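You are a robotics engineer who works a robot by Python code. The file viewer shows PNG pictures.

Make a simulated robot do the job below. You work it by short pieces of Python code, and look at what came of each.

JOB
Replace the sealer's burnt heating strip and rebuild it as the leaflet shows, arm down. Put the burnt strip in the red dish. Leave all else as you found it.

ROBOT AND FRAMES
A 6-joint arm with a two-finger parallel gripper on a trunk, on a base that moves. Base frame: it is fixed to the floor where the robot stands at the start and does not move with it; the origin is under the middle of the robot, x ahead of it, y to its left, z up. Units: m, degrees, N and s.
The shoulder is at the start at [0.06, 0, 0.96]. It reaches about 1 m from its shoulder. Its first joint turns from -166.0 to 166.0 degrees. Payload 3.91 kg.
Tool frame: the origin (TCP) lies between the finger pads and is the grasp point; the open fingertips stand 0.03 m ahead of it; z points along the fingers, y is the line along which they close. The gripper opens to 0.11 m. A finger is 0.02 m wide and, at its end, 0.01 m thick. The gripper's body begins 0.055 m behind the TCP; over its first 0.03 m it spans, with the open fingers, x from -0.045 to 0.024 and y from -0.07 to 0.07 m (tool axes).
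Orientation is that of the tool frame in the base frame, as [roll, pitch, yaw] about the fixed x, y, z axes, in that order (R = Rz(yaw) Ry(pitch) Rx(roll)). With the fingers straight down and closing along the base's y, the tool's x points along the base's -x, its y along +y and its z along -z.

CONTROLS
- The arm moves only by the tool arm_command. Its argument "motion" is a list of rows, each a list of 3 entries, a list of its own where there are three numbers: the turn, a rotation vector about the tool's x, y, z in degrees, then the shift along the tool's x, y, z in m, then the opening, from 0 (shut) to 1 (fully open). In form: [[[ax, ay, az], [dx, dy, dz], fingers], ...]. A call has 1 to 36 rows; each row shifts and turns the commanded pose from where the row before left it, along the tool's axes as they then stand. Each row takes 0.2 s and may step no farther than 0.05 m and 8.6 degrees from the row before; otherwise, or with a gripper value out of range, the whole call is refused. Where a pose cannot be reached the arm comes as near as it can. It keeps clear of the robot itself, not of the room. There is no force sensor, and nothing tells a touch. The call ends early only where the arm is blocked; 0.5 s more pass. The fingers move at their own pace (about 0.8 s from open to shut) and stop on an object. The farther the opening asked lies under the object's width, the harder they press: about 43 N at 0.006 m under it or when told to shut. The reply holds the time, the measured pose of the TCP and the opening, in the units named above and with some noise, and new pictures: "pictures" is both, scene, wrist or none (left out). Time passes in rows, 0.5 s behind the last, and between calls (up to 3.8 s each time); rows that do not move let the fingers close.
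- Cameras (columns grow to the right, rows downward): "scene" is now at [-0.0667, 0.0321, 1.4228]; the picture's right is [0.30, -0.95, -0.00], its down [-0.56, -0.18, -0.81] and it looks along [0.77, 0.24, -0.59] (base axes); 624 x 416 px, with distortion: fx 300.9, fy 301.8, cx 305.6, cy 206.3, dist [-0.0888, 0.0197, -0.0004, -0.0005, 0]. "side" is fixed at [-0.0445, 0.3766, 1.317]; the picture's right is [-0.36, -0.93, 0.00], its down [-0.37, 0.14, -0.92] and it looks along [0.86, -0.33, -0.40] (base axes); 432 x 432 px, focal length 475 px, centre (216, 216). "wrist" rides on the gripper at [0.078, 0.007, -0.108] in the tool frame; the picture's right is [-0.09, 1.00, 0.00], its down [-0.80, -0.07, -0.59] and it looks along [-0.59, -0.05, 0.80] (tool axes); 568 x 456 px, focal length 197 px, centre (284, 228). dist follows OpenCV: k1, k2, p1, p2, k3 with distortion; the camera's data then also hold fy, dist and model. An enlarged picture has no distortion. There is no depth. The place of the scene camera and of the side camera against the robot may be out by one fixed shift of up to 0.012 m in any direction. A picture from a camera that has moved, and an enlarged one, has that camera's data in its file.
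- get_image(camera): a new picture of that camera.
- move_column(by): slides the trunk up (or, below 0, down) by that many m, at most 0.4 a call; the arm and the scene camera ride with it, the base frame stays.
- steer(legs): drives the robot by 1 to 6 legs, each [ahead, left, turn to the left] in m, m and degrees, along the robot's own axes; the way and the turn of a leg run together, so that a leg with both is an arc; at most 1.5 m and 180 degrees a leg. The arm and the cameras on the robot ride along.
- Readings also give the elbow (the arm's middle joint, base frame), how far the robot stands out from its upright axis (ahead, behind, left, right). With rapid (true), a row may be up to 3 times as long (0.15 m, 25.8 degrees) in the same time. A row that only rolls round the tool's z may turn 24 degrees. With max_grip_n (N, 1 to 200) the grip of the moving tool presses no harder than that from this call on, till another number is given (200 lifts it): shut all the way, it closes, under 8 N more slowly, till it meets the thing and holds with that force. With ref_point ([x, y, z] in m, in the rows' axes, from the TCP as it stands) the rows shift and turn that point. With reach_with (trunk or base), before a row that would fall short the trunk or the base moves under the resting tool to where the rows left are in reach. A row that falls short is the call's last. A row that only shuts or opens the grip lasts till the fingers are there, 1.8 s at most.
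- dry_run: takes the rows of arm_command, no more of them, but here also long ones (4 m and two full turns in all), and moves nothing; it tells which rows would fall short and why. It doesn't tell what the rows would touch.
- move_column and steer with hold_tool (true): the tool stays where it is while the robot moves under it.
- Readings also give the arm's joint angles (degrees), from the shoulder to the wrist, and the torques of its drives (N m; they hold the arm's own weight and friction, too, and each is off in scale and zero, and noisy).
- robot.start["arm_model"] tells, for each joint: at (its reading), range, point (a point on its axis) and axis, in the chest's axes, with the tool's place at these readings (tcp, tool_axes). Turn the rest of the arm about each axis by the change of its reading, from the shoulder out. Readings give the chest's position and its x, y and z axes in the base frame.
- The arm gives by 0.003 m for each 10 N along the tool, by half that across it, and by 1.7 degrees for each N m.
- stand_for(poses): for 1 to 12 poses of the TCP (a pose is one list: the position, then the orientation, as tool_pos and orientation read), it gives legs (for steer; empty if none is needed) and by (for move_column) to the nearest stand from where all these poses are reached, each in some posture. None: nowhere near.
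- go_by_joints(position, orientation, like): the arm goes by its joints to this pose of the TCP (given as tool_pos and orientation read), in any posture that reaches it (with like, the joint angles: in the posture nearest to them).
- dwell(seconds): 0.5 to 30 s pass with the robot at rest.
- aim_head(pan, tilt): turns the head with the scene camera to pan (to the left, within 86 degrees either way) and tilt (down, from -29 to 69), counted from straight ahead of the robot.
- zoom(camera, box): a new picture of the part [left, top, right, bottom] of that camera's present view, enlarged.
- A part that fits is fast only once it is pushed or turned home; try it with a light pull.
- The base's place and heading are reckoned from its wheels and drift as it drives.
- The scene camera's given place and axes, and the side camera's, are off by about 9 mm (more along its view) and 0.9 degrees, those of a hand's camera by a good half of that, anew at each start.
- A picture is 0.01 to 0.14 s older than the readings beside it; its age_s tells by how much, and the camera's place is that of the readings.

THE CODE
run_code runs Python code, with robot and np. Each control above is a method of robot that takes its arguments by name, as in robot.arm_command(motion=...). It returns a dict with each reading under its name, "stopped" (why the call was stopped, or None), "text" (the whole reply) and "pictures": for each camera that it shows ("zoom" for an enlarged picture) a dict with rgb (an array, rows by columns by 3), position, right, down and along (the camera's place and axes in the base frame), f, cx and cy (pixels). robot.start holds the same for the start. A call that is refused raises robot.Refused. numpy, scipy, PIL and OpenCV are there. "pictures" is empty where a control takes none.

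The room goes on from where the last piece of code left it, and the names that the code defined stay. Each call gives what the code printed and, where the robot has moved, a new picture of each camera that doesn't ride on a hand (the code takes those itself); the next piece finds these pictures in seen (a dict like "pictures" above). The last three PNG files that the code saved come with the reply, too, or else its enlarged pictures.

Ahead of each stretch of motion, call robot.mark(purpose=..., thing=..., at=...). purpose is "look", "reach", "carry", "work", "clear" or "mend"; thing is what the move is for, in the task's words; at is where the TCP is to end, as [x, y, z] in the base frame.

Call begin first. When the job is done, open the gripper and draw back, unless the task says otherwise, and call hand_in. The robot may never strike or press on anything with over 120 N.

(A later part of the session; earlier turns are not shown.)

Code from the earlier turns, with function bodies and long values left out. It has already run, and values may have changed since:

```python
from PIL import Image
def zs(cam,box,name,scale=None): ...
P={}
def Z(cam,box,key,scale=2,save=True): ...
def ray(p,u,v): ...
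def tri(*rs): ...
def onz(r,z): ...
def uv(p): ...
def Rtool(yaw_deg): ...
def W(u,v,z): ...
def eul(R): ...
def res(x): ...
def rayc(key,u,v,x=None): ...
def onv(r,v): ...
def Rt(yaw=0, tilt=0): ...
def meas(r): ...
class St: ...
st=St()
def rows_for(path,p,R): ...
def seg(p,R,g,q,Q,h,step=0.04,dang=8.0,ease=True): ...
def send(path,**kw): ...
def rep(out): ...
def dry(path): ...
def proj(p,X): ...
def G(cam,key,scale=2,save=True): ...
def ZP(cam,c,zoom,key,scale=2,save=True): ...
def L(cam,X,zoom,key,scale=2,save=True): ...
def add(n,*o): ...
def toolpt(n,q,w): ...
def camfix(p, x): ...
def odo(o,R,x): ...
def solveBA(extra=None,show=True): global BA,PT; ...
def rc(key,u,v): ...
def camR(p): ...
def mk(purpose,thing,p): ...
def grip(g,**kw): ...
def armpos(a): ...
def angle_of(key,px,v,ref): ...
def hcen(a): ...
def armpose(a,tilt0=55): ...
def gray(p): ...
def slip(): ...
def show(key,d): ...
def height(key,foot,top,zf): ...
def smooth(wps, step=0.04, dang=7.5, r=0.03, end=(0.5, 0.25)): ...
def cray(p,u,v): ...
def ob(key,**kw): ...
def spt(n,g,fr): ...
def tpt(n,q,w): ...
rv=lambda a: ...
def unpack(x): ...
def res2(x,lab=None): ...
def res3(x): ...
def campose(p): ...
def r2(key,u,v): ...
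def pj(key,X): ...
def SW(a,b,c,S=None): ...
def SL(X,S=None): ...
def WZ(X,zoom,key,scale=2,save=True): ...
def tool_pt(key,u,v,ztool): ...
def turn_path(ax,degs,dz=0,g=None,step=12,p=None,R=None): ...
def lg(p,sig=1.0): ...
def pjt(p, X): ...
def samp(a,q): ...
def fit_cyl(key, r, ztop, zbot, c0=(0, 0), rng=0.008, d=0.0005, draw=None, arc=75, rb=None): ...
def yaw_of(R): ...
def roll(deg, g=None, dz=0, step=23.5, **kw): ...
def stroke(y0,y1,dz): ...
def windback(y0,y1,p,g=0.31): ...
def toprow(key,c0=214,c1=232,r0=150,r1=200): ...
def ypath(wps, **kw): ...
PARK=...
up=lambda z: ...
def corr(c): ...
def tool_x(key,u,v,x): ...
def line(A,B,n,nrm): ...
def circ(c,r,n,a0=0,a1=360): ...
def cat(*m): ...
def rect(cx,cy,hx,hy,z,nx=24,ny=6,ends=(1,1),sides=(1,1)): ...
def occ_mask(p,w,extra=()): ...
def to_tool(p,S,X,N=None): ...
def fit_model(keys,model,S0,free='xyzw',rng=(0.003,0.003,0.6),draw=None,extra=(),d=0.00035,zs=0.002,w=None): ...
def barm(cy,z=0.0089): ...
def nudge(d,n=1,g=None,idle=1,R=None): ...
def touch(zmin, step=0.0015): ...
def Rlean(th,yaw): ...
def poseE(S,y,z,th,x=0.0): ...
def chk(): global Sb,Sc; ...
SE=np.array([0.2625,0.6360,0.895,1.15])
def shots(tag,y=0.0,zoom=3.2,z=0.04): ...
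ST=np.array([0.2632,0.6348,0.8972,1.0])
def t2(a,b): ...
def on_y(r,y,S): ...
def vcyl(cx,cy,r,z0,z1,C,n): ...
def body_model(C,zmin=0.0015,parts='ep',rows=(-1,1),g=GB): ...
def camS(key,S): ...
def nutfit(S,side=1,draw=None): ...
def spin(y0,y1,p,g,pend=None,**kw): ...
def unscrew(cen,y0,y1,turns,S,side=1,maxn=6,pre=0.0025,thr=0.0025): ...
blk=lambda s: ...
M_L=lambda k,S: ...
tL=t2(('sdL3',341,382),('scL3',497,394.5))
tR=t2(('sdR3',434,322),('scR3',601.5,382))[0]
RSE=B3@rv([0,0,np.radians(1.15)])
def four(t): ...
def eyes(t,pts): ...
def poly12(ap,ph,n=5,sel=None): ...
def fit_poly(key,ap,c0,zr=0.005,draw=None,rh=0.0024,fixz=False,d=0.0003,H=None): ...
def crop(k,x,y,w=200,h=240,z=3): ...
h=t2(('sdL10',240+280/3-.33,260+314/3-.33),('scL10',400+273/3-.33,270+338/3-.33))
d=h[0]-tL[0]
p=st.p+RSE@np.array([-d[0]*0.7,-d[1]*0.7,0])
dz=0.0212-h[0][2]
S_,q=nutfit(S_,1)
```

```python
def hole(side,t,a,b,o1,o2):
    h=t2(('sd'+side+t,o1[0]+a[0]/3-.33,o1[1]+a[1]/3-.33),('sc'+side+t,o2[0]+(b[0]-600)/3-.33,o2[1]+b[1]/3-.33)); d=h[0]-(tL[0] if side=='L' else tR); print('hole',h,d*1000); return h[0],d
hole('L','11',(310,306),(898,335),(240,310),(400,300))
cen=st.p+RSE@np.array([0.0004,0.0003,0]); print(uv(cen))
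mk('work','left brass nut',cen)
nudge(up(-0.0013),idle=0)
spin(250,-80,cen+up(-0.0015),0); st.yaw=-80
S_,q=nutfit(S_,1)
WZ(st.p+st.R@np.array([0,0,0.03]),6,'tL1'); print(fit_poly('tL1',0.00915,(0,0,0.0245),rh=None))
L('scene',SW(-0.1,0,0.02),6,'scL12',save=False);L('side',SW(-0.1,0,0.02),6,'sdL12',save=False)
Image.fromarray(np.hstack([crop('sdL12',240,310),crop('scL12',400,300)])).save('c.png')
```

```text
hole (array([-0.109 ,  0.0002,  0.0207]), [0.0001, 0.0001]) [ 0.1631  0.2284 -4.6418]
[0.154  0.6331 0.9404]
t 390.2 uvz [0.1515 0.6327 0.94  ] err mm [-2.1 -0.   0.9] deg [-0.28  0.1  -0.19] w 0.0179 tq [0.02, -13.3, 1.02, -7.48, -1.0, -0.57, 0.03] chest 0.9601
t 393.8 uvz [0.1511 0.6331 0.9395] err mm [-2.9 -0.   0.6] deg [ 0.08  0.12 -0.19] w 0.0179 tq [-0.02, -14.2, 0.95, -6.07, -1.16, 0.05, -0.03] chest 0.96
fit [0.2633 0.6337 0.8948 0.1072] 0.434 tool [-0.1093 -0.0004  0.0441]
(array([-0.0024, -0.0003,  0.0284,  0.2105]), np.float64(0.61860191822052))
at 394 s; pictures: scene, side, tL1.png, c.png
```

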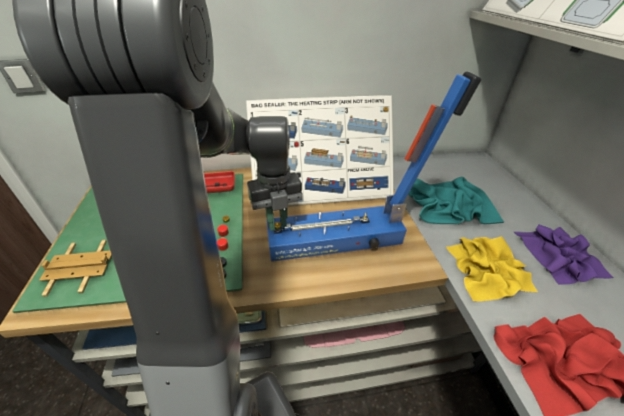

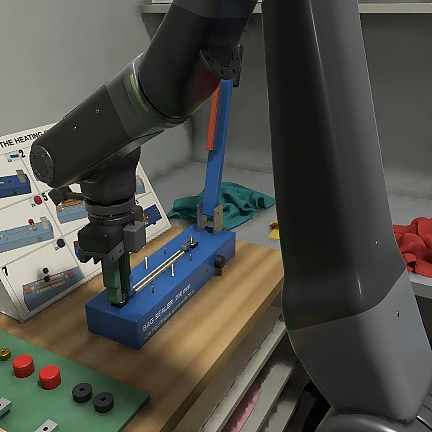

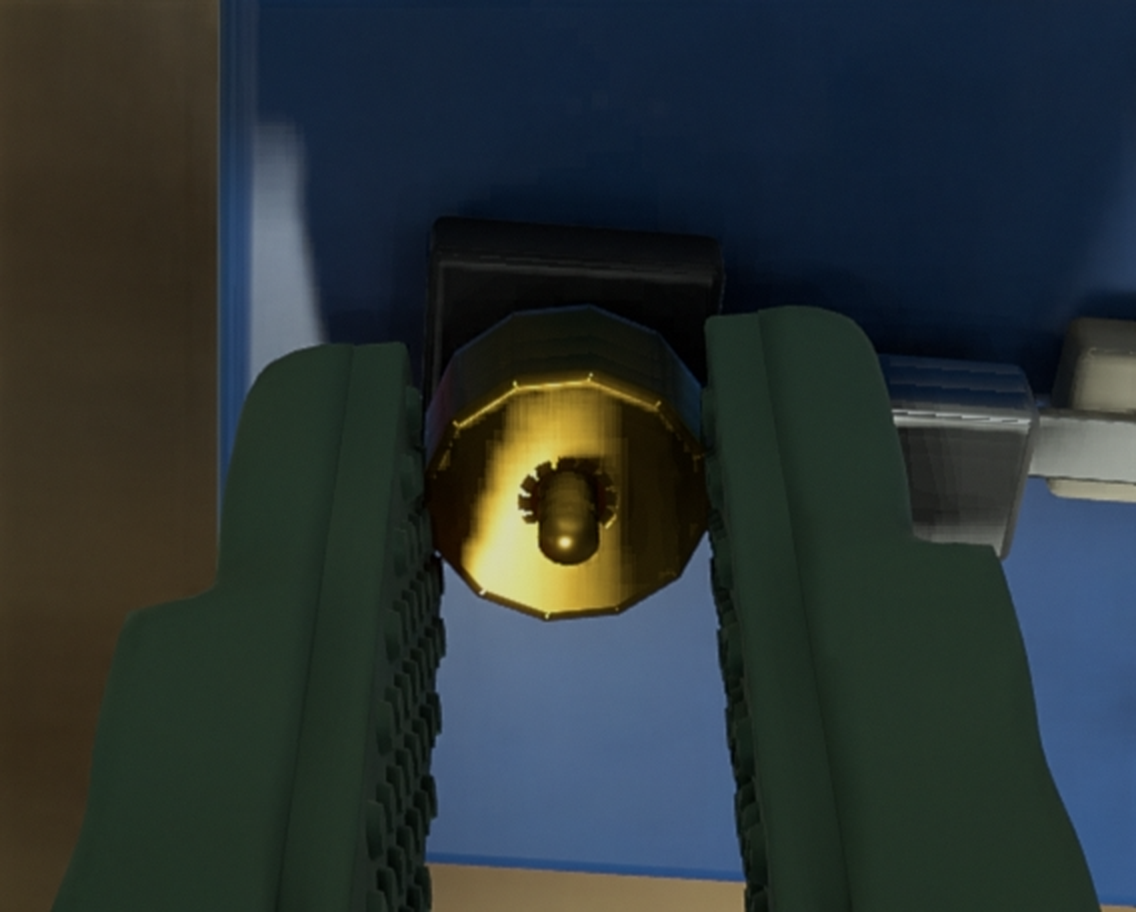

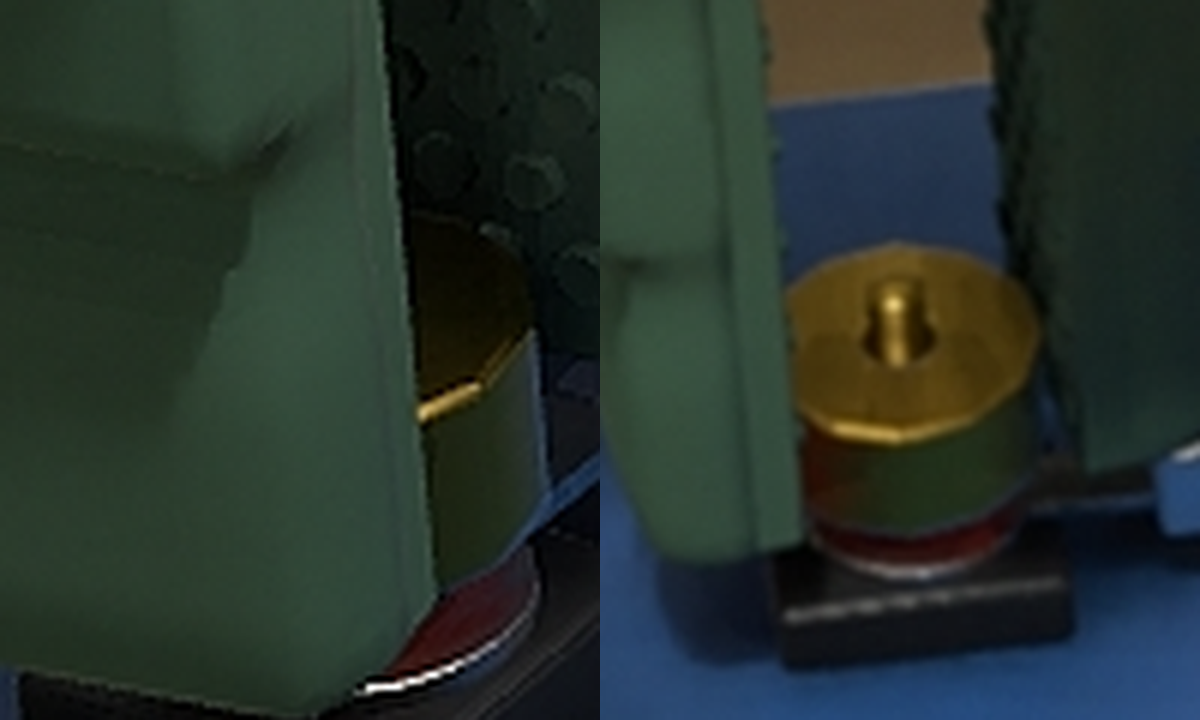

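```python
L('side',SW(-0.1,0,0.02),6,'sdL12');L('scene',SW(-0.1,0,0.02),6,'scL12');L('side',SW(0.1,0,0.02),6,'sdR12');
```

```text
at 394 s; pictures: sdL12.png, scL12.png, sdR12.png
```

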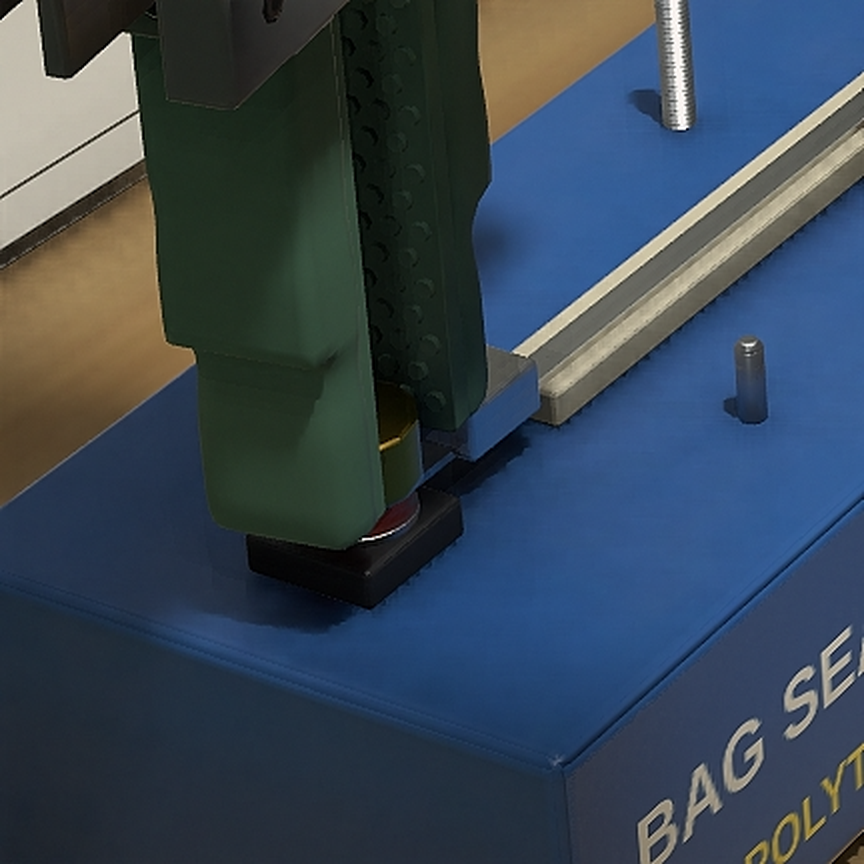

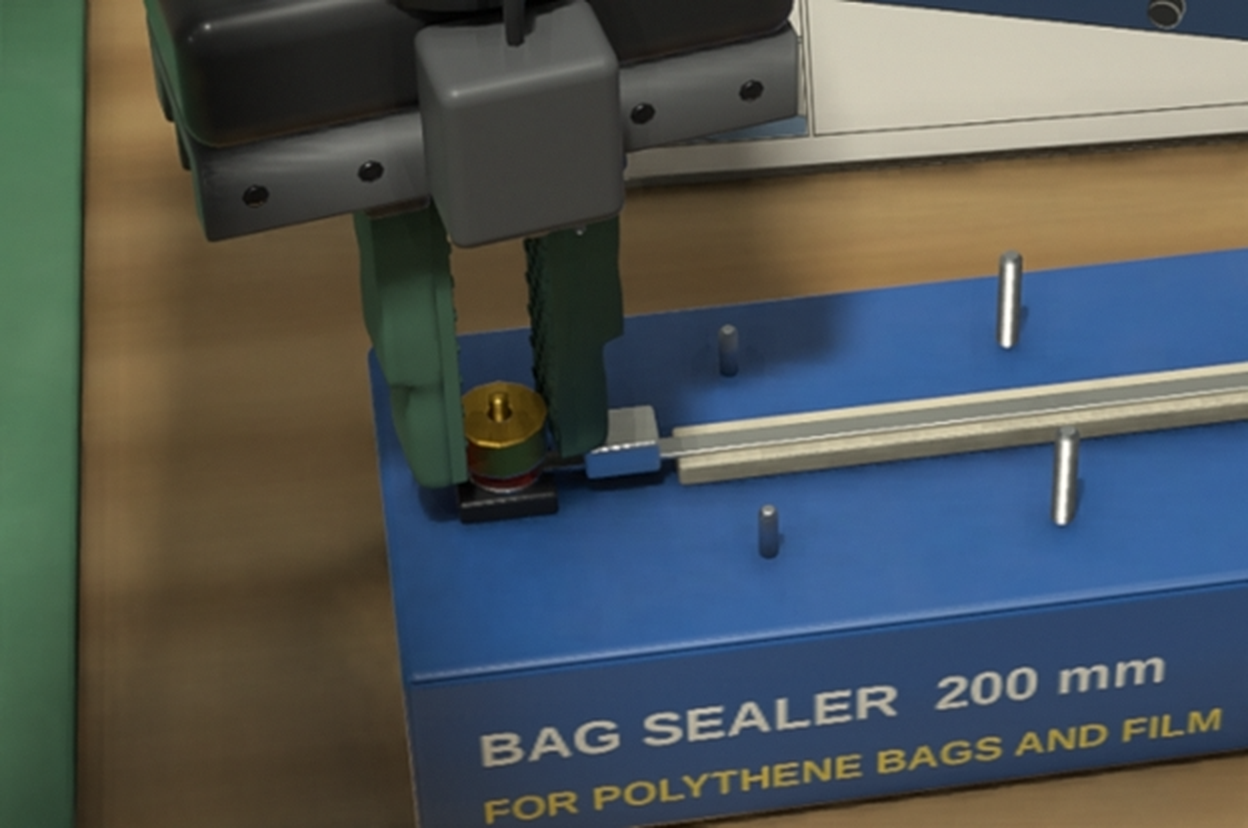

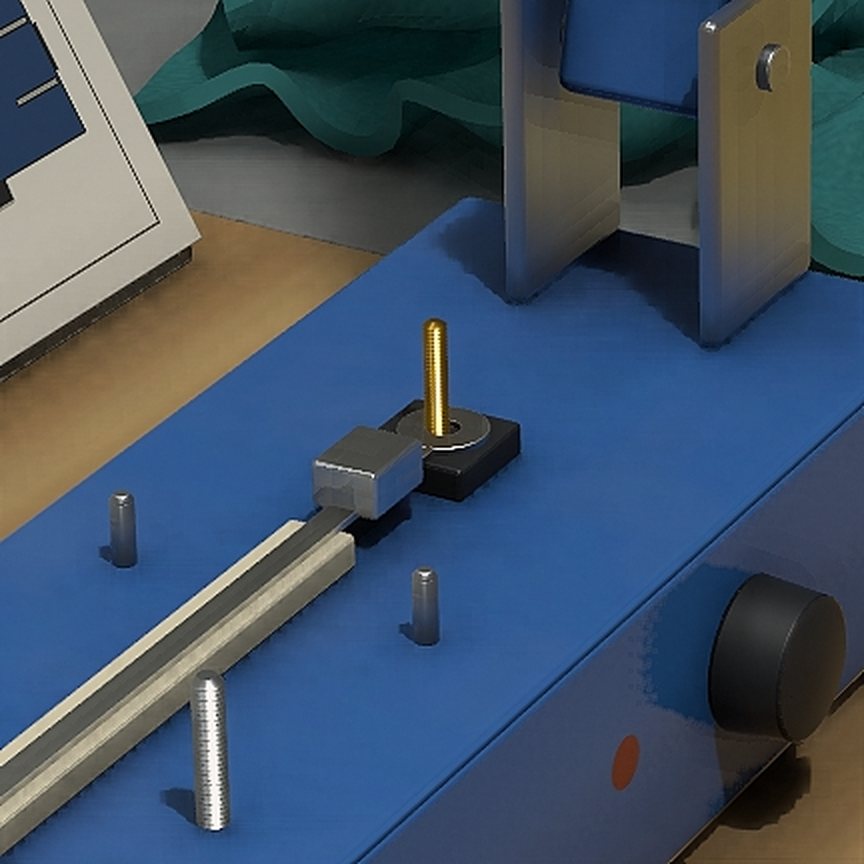

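```python
def tipgap(key):
    pass
def screw(cen,y0,y1,S,side,zt,ys=None,g=0.25):
    # open, wind back to y0 (high), regrip at height zt, turn clockwise to y1
    send([(st.p+up(0.0012),st.R.copy(),g)])
    spin(st.yaw,y0,cen+up(0.002),g,pend=cen); st.yaw=y0
    S,q=nutfit(S,side); d=RSE@np.array([np.clip(-0.109*side-q[0],-.001,.001)*0.7,np.clip(-q[1],-.001,.001)*0.7,np.clip(zt-q[2],-.0015,.0025)])
    cen=cen+d
    send([(cen,st.R.copy(),g),(cen,st.R.copy(),0)] if np.linalg.norm(d)>0.0006 else [(cen,st.R.copy(),0)])
    S,q=nutfit(S,side)
    ok=0.0443<q[2]<0.0468 and abs(st.last['gripper_width']-0.018)<0.001
    if not ok: print('check grip'); return cen,S,False
    spin(y0,y1,cen,0); st.yaw=y1
    return cen,S,True
cen=cen+up(0.0002)
cen,S_,ok=screw(cen,250,-80,SE,1,0.0455)
WZ(st.p+st.R@np.array([0,0,0.03]),6,'tL2');
L('scene',SW(-0.1,0,0.02),6,'scL13',save=False);L('side',SW(-0.1,0,0.02),6,'sdL13',save=False)
Image.fromarray(np.hstack([crop('sdL13',300,310),crop('scL13',440,300)])).save('c.png')
```

```text
t 394.5 uvz [0.1531 0.6332 0.9393] err mm [-0.9  0.2 -0.8] deg [ 0.08  0.12 -0.29] w 0.0278 tq [-0.95, -15.1, 0.92, -6.91, -0.87, -0.12, 0.08] chest 0.96
t 398.2 uvz [0.1519 0.633  0.9407] err mm [-2.1 -0.1  0.1] deg [ 0.13  0.06 -0.29] w 0.0278 tq [-0.66, -14.96, 0.97, -7.31, -0.98, -0.07, 0.05] chest 0.96
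fit [0.2625 0.6361 0.8957 1.6724] 0.459 tool [-0.1085  0.0001  0.0449]
t 399.3 uvz [0.1508 0.6324 0.9405] err mm [-2.9 -0.6 -0.7] deg [ 0.03  0.09 -0.29] w 0.0178 tq [-0.21, -15.87, 1.01, -7.84, -1.47, 0.12, 0.06] chest 0.96
fit [0.2633 0.6358 0.8959 1.4305] 0.448 tool [-0.1096 -0.0001  0.0453]
t 402.9 uvz [0.1523 0.6329 0.9384] err mm [-1.4 -0.  -2.8] deg [-0.08 -0.12 -0.59] w 0.0177 tq [-0.79, -17.39, 0.99, -6.81, -0.74, 0.6, 0.02] chest 0.9599
at 403 s; pictures: scene, side, tL2.png, c.png
```

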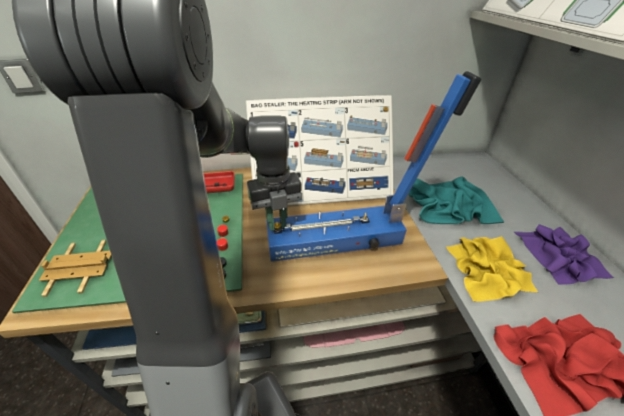

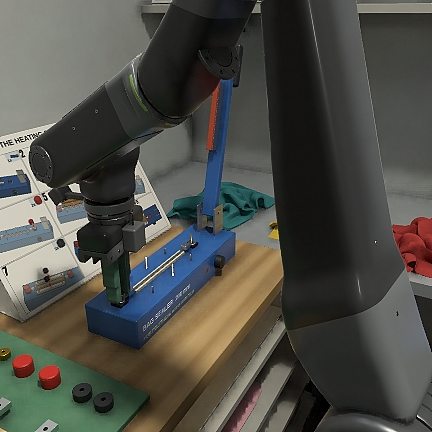

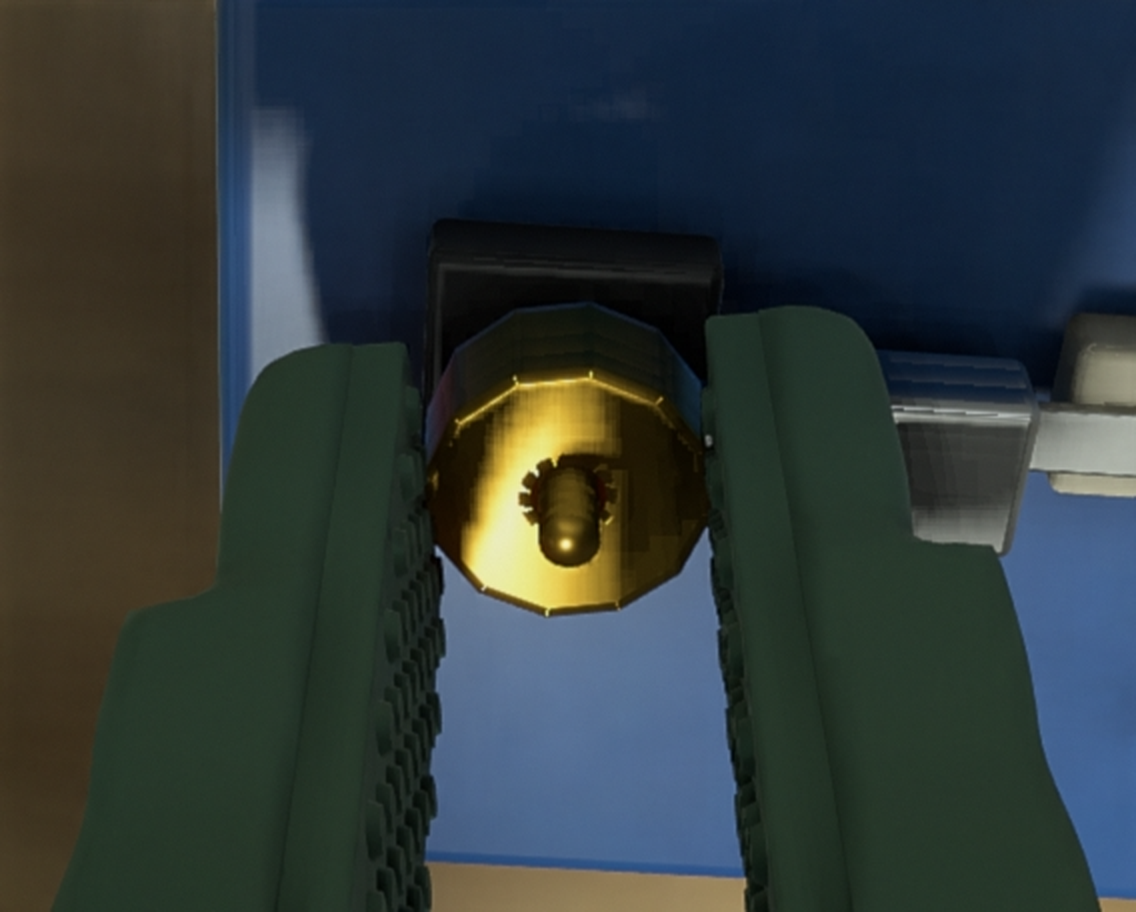

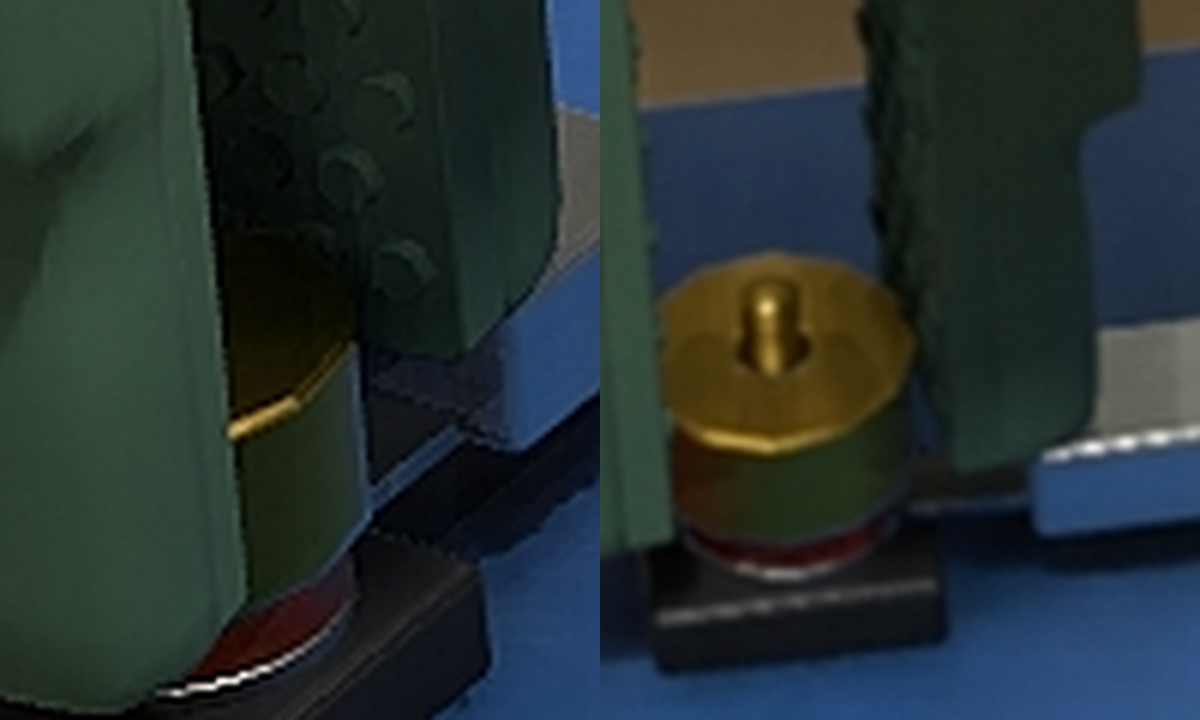

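```python
f=lambda a,b:t2(('sdL13',300+a[0]/3-.33,310+a[1]/3-.33),('scL13',440+(b[0]-600)/3-.33,300+b[1]/3-.33))
print('tip',f((463,355),(958,470)))
print('lug',t2(('sdL12',536,366),('scL12',657,444)))
print('nut corner',f((297,402),(880,412)),f((357,338),(912,345)))
S1,q=nutfit(SE,1,draw='f.png')
```

```text
tip (array([-0.0982, -0.0084,  0.0147]), [0.0, 0.0])
lug (array([-0.0783, -0.0061,  0.0124]), [0.0003, 0.0003])
nut corner (array([-0.1027, -0.0024,  0.0139]), [0.0008, 0.0008]) (array([-0.1003, -0.0028,  0.0176]), [0.0026, 0.0026])
fit [0.2629 0.6346 0.897  0.6791] 0.433 tool [-0.1093 -0.0003  0.0442]
at 403 s; pictures: f.png
```

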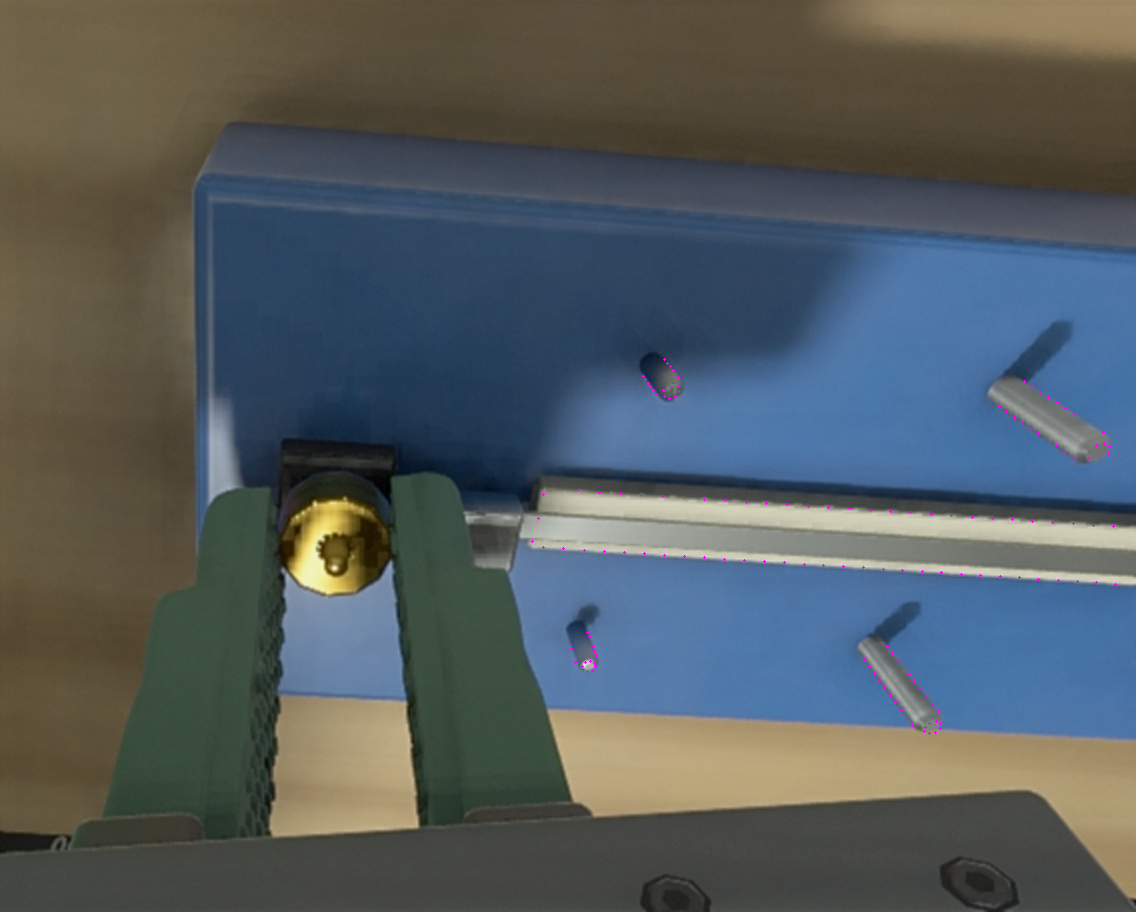

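```python
cen,S_,ok=screw(cen,250,-80,SE,1,0.0456)
WZ(st.p+st.R@np.array([0,0,0.03]),6,'tL3');
L('scene',SW(-0.1,0,0.02),6,'scL14',save=False);L('side',SW(-0.1,0,0.02),6,'sdL14',save=False)
Image.fromarray(np.hstack([crop('sdL14',300,310),crop('scL14',440,300)])).save('c.png')
```

```text
t 403.8 uvz [0.1492 0.6328 0.9414] err mm [-4.5 -0.2 -1. ] deg [-0.08 -0.12 -0.19] w 0.028 tq [-0.67, -15.39, 1.06, -7.83, -0.99, -0.01, 0.01] chest 0.96
t 407.8 uvz [0.1515 0.6344 0.9395] err mm [-2.1  1.4 -1.7] deg [-0.33 -0.31 -0.49] w 0.028 tq [-0.1, -16.24, 1.0, -7.45, -0.97, 0.03, 0.08] chest 0.96
fit [0.263  0.635  0.8956 1.6293] 0.452 tool [-0.1093  0.0011  0.0456]
t 408.9 uvz [0.1499 0.6333 0.9404] err mm [-4.   1.  -0.8] deg [-0.07 -0.19  0.01] w 0.0177 tq [-0.02, -14.73, 0.95, -7.29, -1.12, 0.19, 0.04] chest 0.96
fit [0.2636 0.6347 0.8954 1.1405] 0.446 tool [-0.1097 -0.0002  0.0458]
t 412.5 uvz [0.1524 0.633  0.9388] err mm [-1.5  0.7 -2.4] deg [-0.08 -0.12 -0.59] w 0.0178 tq [-0.93, -15.91, 1.05, -7.76, -0.77, 0.11, 0.0] chest 0.9599
at 412 s; pictures: scene, side, tL3.png, c.png
```

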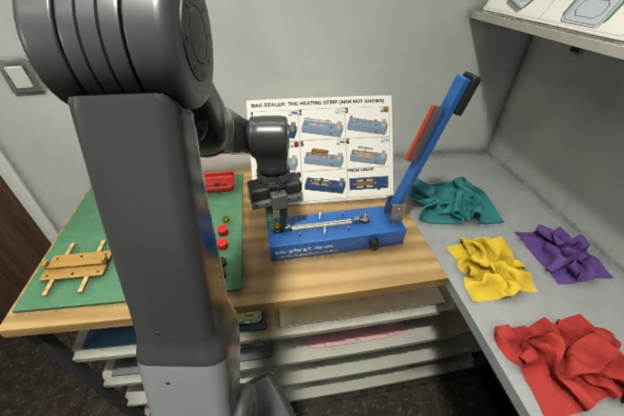

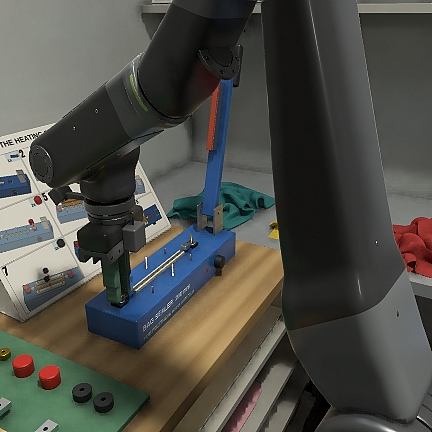

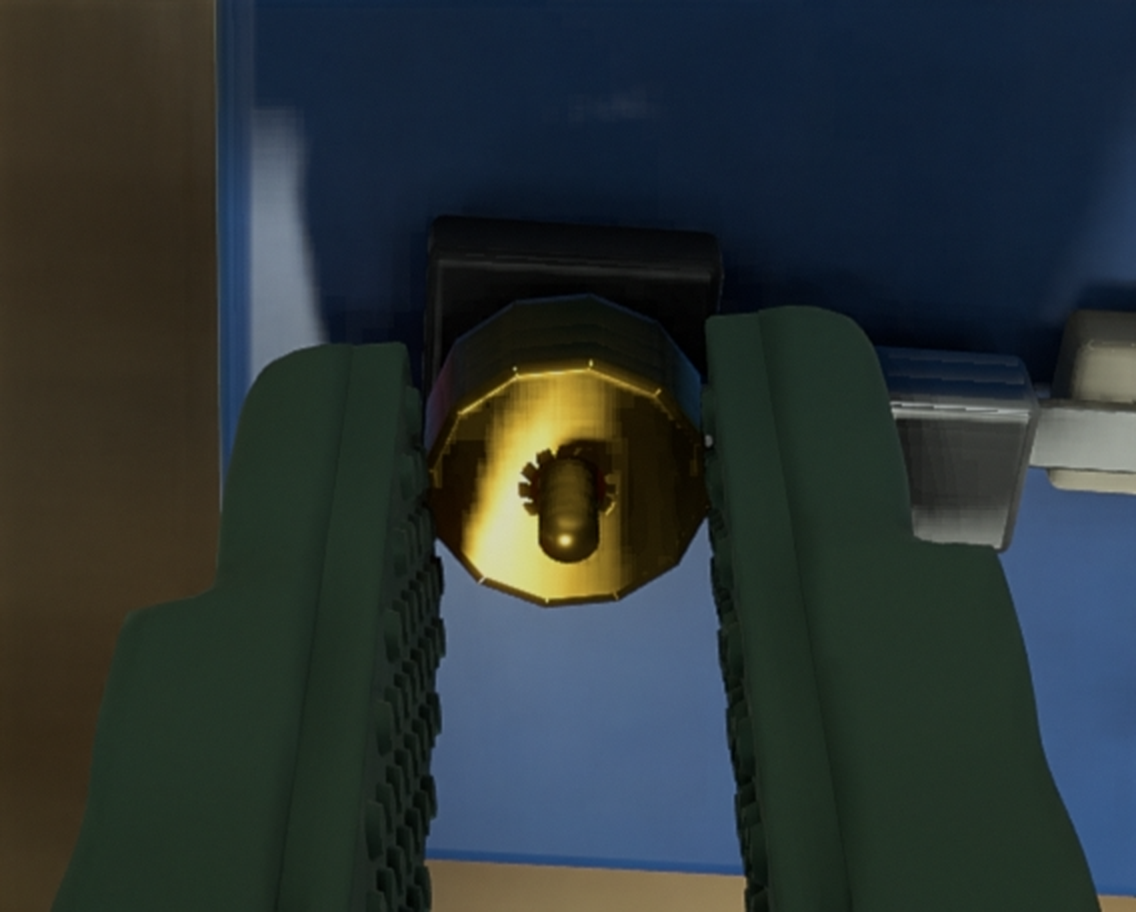

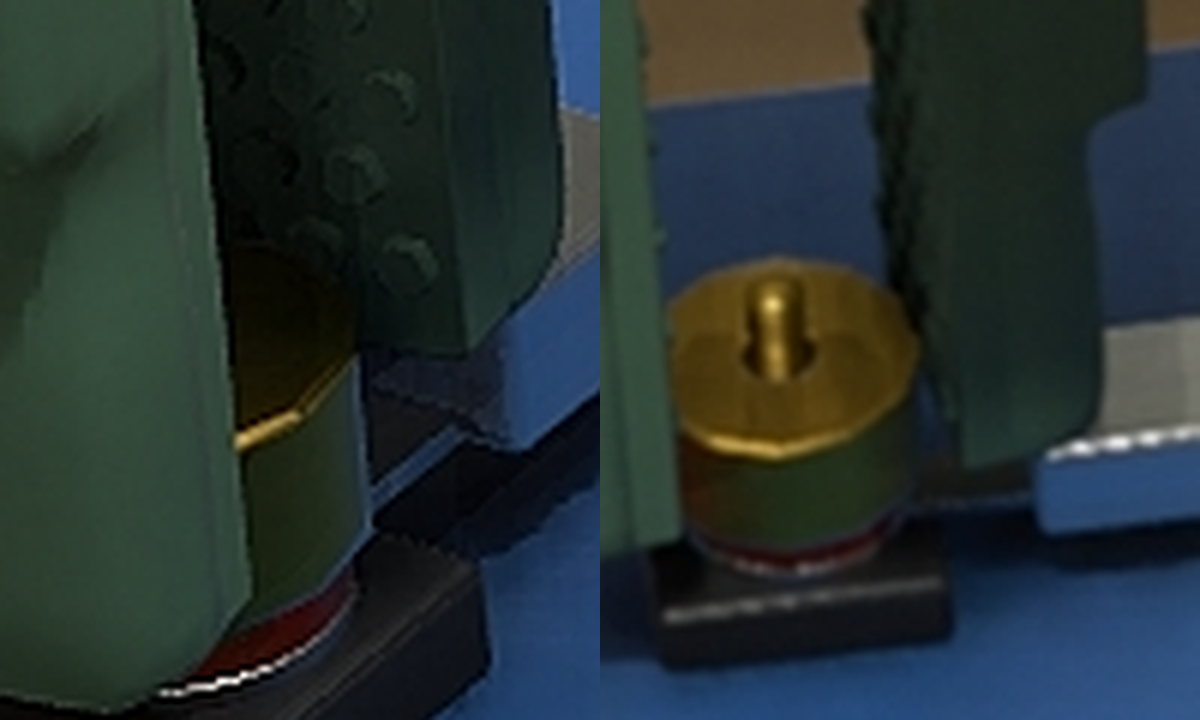

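```python
def regrip(cen,y0,S,side,zt,g=0.25):
    send([(st.p+up(0.0012),st.R.copy(),g)])
    spin(st.yaw,y0,cen+up(0.002),g,pend=cen); st.yaw=y0
    S,q=nutfit(S,side); d=RSE@np.array([np.clip(-0.109*side-q[0],-.001,.001)*0.7,np.clip(-q[1],-.001,.001)*0.7,np.clip(zt-q[2],-.0015,.0025)])
    cen=cen+d
    send([(cen,st.R.copy(),g),(cen,st.R.copy(),0)] if np.linalg.norm(d)>0.0006 else [(cen,st.R.copy(),0)])
    S,q=nutfit(S,side)
    return cen,S,0.0440<q[2]<0.0465 and abs(st.last['gripper_width']-0.018)<0.001
def home(ymin,step=22,thr=0.13,ap=0.00915,z=0.026):
    y0=st.yaw
    while st.yaw-step>=ymin:
        send([(st.p,Rt(st.yaw-step*0.4),0),(st.p,Rt(st.yaw-step),0)]); st.yaw-=step
        t=st.last['joint torques'][6]
        WZ(st.p+st.R@np.array([0,0,0.03]),6,'tq',save=False); v,s=fit_poly('tq',ap,(0,0,z),rh=None,fixz=True)
        print('== turned',y0-st.yaw,'J7',t,'phase',round(v[3],1),'w',st.last['gripper_width'])
        if abs(t-0.02)>thr or abs(v[3])>6: return True
    return False
cen,S_,ok=regrip(cen,130,SE,1,0.045); print(ok)
if ok: print(home(-80))
WZ(st.p+st.R@np.array([0,0,0.03]),6,'tL4');
```

```text
t 413.2 uvz [0.1523 0.6332 0.9411] err mm [-1.6  0.9 -1.3] deg [-0.1  -0.02 -0.19] w 0.0275 tq [-0.36, -15.44, 0.95, -7.65, -0.98, 0.01, -0.01] chest 0.96
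t 416.0 uvz [0.1534 0.6316 0.94  ] err mm [-0.5 -0.7 -1.2] deg [-0.27  0.17 -0.09] w 0.0275 tq [-0.13, -15.31, 1.05, -7.67, -1.0, 0.08, 0.07] chest 0.96
fit [0.2622 0.6365 0.897  1.4341] 0.436 tool [-0.1084 -0.0015  0.0442]
t 417.1 uvz [0.1511 0.6329 0.942 ] err mm [-2.4 -0.1 -0. ] deg [-0.21  0.09 -0.19] w 0.0176 tq [-1.35, -15.38, 1.04, -6.69, -0.61, 0.08, 0.08] chest 0.96
fit [0.2624 0.6359 0.8971 1.3956] 0.436 tool [-0.109  -0.0002  0.0449]
True
t 418.1 uvz [0.1508 0.6327 0.942 ] err mm [-2.6 -0.2 -0. ] deg [-0.1  -0.03 -0.19] w 0.0178 tq [0.13, -16.06, 0.97, -9.02, -1.43, -0.45, 0.02] chest 0.96
== turned 22 J7 0.02 phase 0.9 w 0.0178
t 418.8 uvz [0.1505 0.6329 0.9419] err mm [-2.9 -0.1 -0.1] deg [-0.39  0.13 -0.09] w 0.0178 tq [-0.08, -16.25, 0.9, -9.44, -1.44, -0.58, -0.04] chest 0.9599
== turned 44 J7 -0.04 phase 1.1 w 0.0178
t 419.6 uvz [0.1515 0.6335 0.9397] err mm [-2.   0.5 -2.3] deg [-0.09 -0.18 -0.19] w 0.0178 tq [-0.09, -16.16, 1.0, -9.34, -1.45, -0.51, 0.09] chest 0.96
== turned 66 J7 0.09 phase -1.2 w 0.0178
t 420.4 uvz [0.1514 0.6338 0.9397] err mm [-2.   0.8 -2.3] deg [-0.34  0.23 -0.09] w 0.0178 tq [0.53, -15.01, 1.03, -7.17, -1.1, 0.08, 0.06] chest 0.96
== turned 88 J7 0.06 phase 1.1 w 0.0178
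t 421.2 uvz [0.1512 0.634  0.9395] err mm [-2.2  1.  -2.5] deg [-0.26  0.12  0.21] w 0.0178 tq [0.58, -14.6, 0.97, -6.98, -1.09, 0.26, 0.16] chest 0.96
== turned 110 J7 0.16 phase -2.1 w 0.0178
True
at 421 s; pictures: scene, side, tL4.png
```

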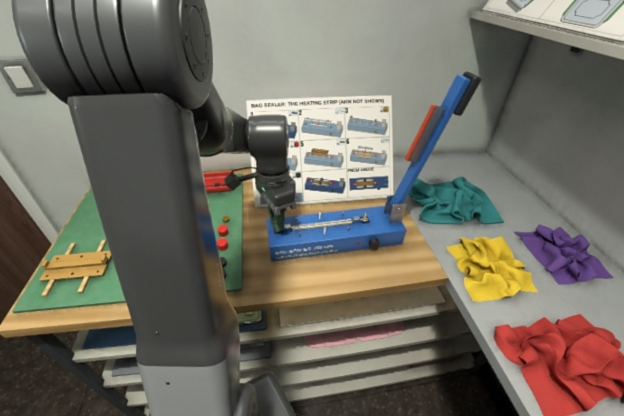

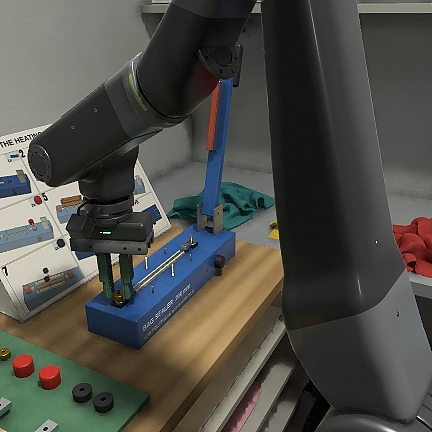

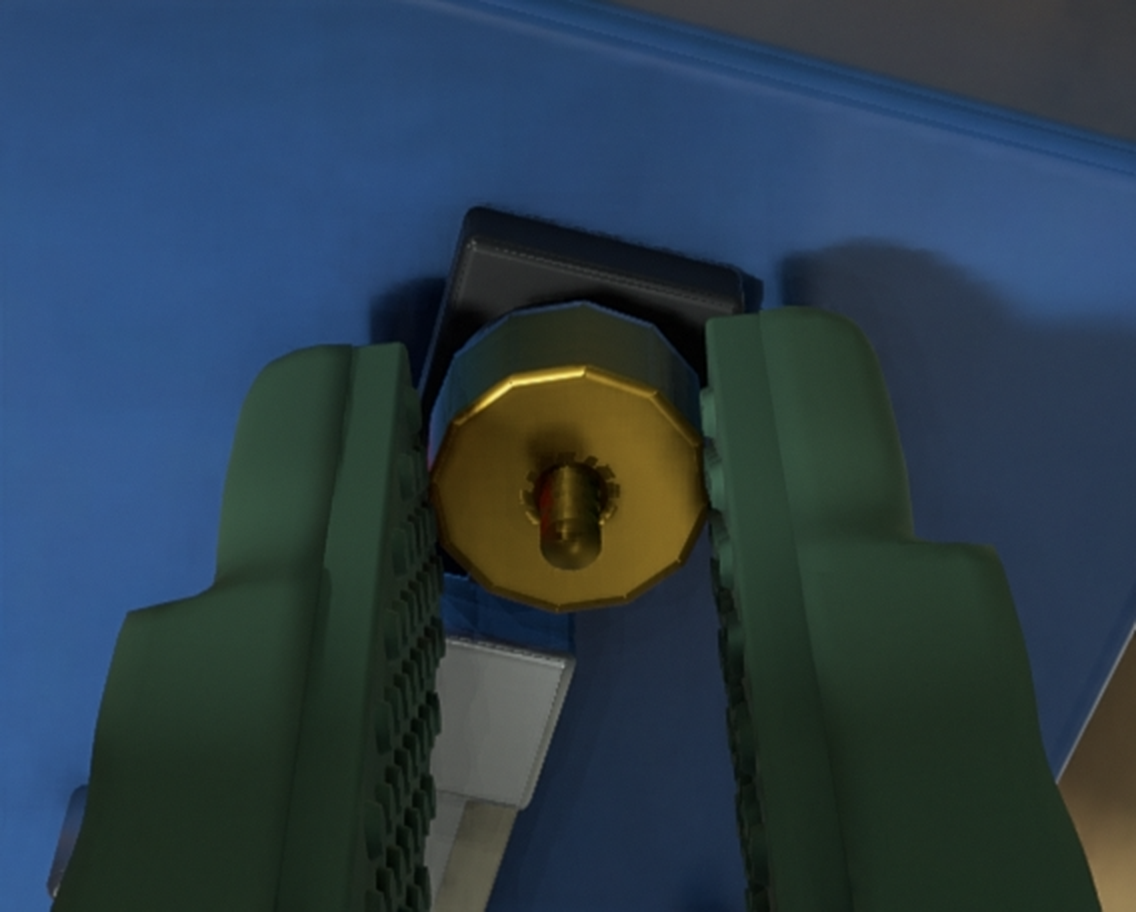

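```python
send([(st.p,Rt(st.yaw-7),0),(st.p,Rt(st.yaw-14),0)]); st.yaw-=14
WZ(st.p+st.R@np.array([0,0,0.03]),6,'tL5'); print(fit_poly('tL4',0.00915,(0,0,0.026),rh=None,fixz=True),fit_poly('tL5',0.00915,(0,0,0.026),rh=None,fixz=True))
L('side',SW(-0.1,0,0.02),6,'sdL15');
```

```text
t 421.9 uvz [0.1514 0.6341 0.9392] err mm [-2.   1.1 -2.8] deg [-0.01  0.1  -0.19] w 0.0179 tq [0.76, -15.15, 0.97, -5.33, -1.07, 0.71, 0.1] chest 0.96
(array([-0.0002,  0.    ,  0.026 , -2.1095]), np.float64(0.518177330493927)) (array([-0.    ,  0.0001,  0.026 ,  9.7752]), np.float64(0.4426978528499603))
at 422 s; pictures: scene, side, tL5.png, sdL15.png
```

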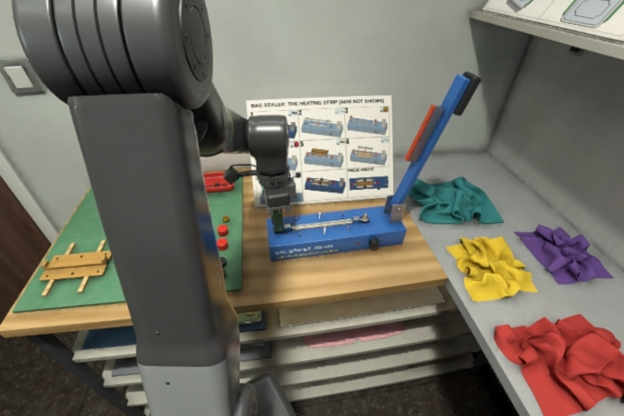

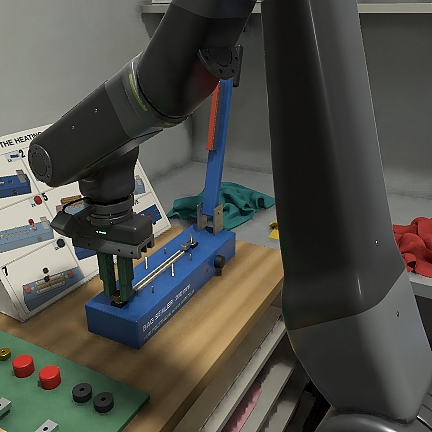

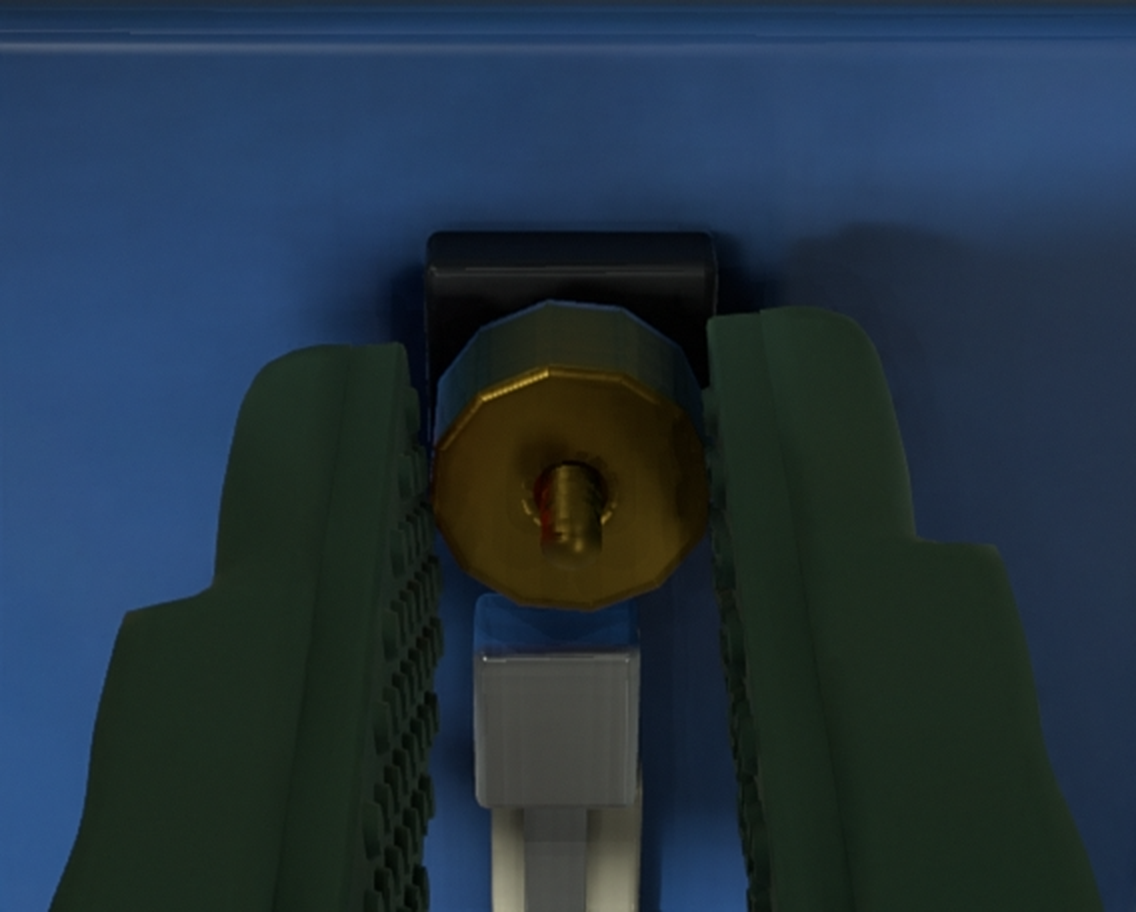

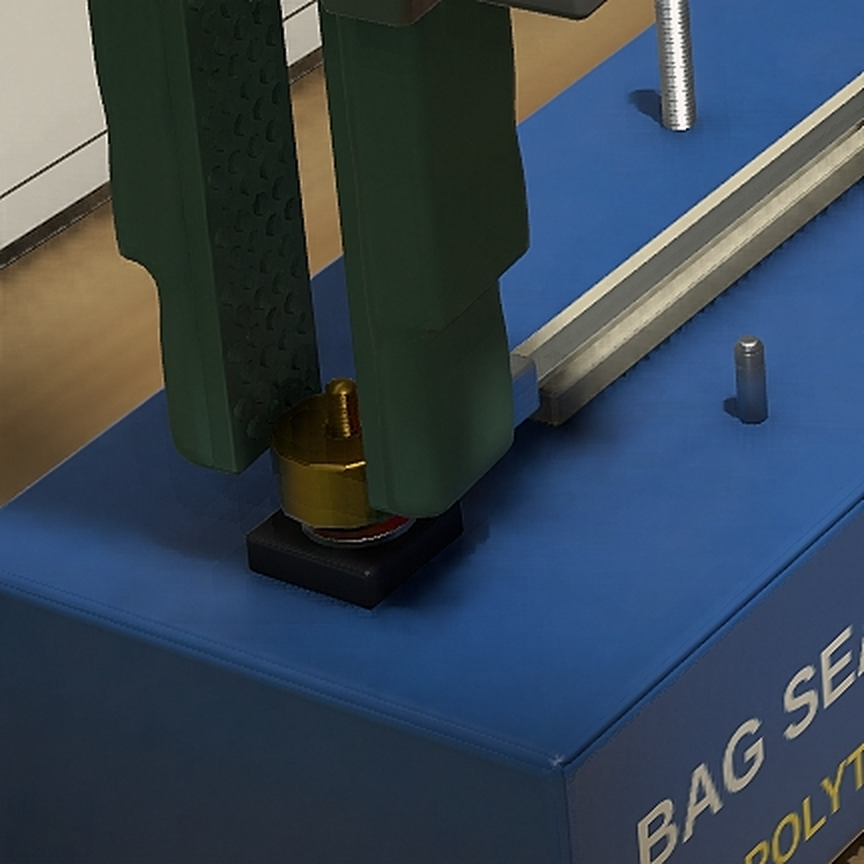

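```python
mk('clear','left brass nut',st.p+up(0.03))
send([(st.p+up(0.0005),st.R.copy(),0.27)])
pg=PARK['nR']+up(0.886)
mk('reach','right brass nut',pg)
path=ypath([(st.p+up(0.03),st.yaw+4,0.27),(PARK['nR']+up(0.945)+W(0.015,-0.01,0),82,0.27),(PARK['nR']+up(0.915),90,0.27),(PARK['nR']+up(0.897),90,0.27)],r=[0.01,0.02,0.008])
path+=[path[-1]]
print(len(path)); send(path)
WZ(st.p+st.R@np.array([0,0,0.036]),6,'gR1'); print(fit_poly('gR1',0.00915,(0,0,0.035)))
L('side',SW(-0.1,0,0.02),6,'sdL16',save=False)
print([k for k in P if k.startswith('dH') or k.startswith('dN')])
ims=[]
for k in ('dH1','dN1','sdL16'):
    x,y=pj(k,SW(-0.109,0,0.015,ST))[0]/P[k]['s']*2; ims.append(crop(k,int(x)-90,int(y)-110,180,220,3))
Image.fromarray(np.hstack(ims)).save('c.png')
```

```text
t 422.6 uvz [0.1519 0.6337 0.9396] err mm [-1.6  0.7 -2.9] deg [-0.13  0.29 -0.39] w 0.0298 tq [-0.65, -15.53, 1.02, -7.82, -1.06, 0.09, -0.01] chest 0.96
16
t 426.1 uvz [0.0148 0.7375 0.8966] err mm [-3.2 -0.5 -0.4] deg [ 0.1  -0.   -0.09] w 0.0298 tq [-0.07, -21.04, 1.07, -7.25, -0.9, -0.08, 0.02] chest 0.9595
(array([-0.0011, -0.0005,  0.0372, -0.5844]), np.float64(0.5207509994506836))
['dH1', 'dN1', 'dN2']
at 426 s; pictures: scene, side, gR1.png, c.png
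```

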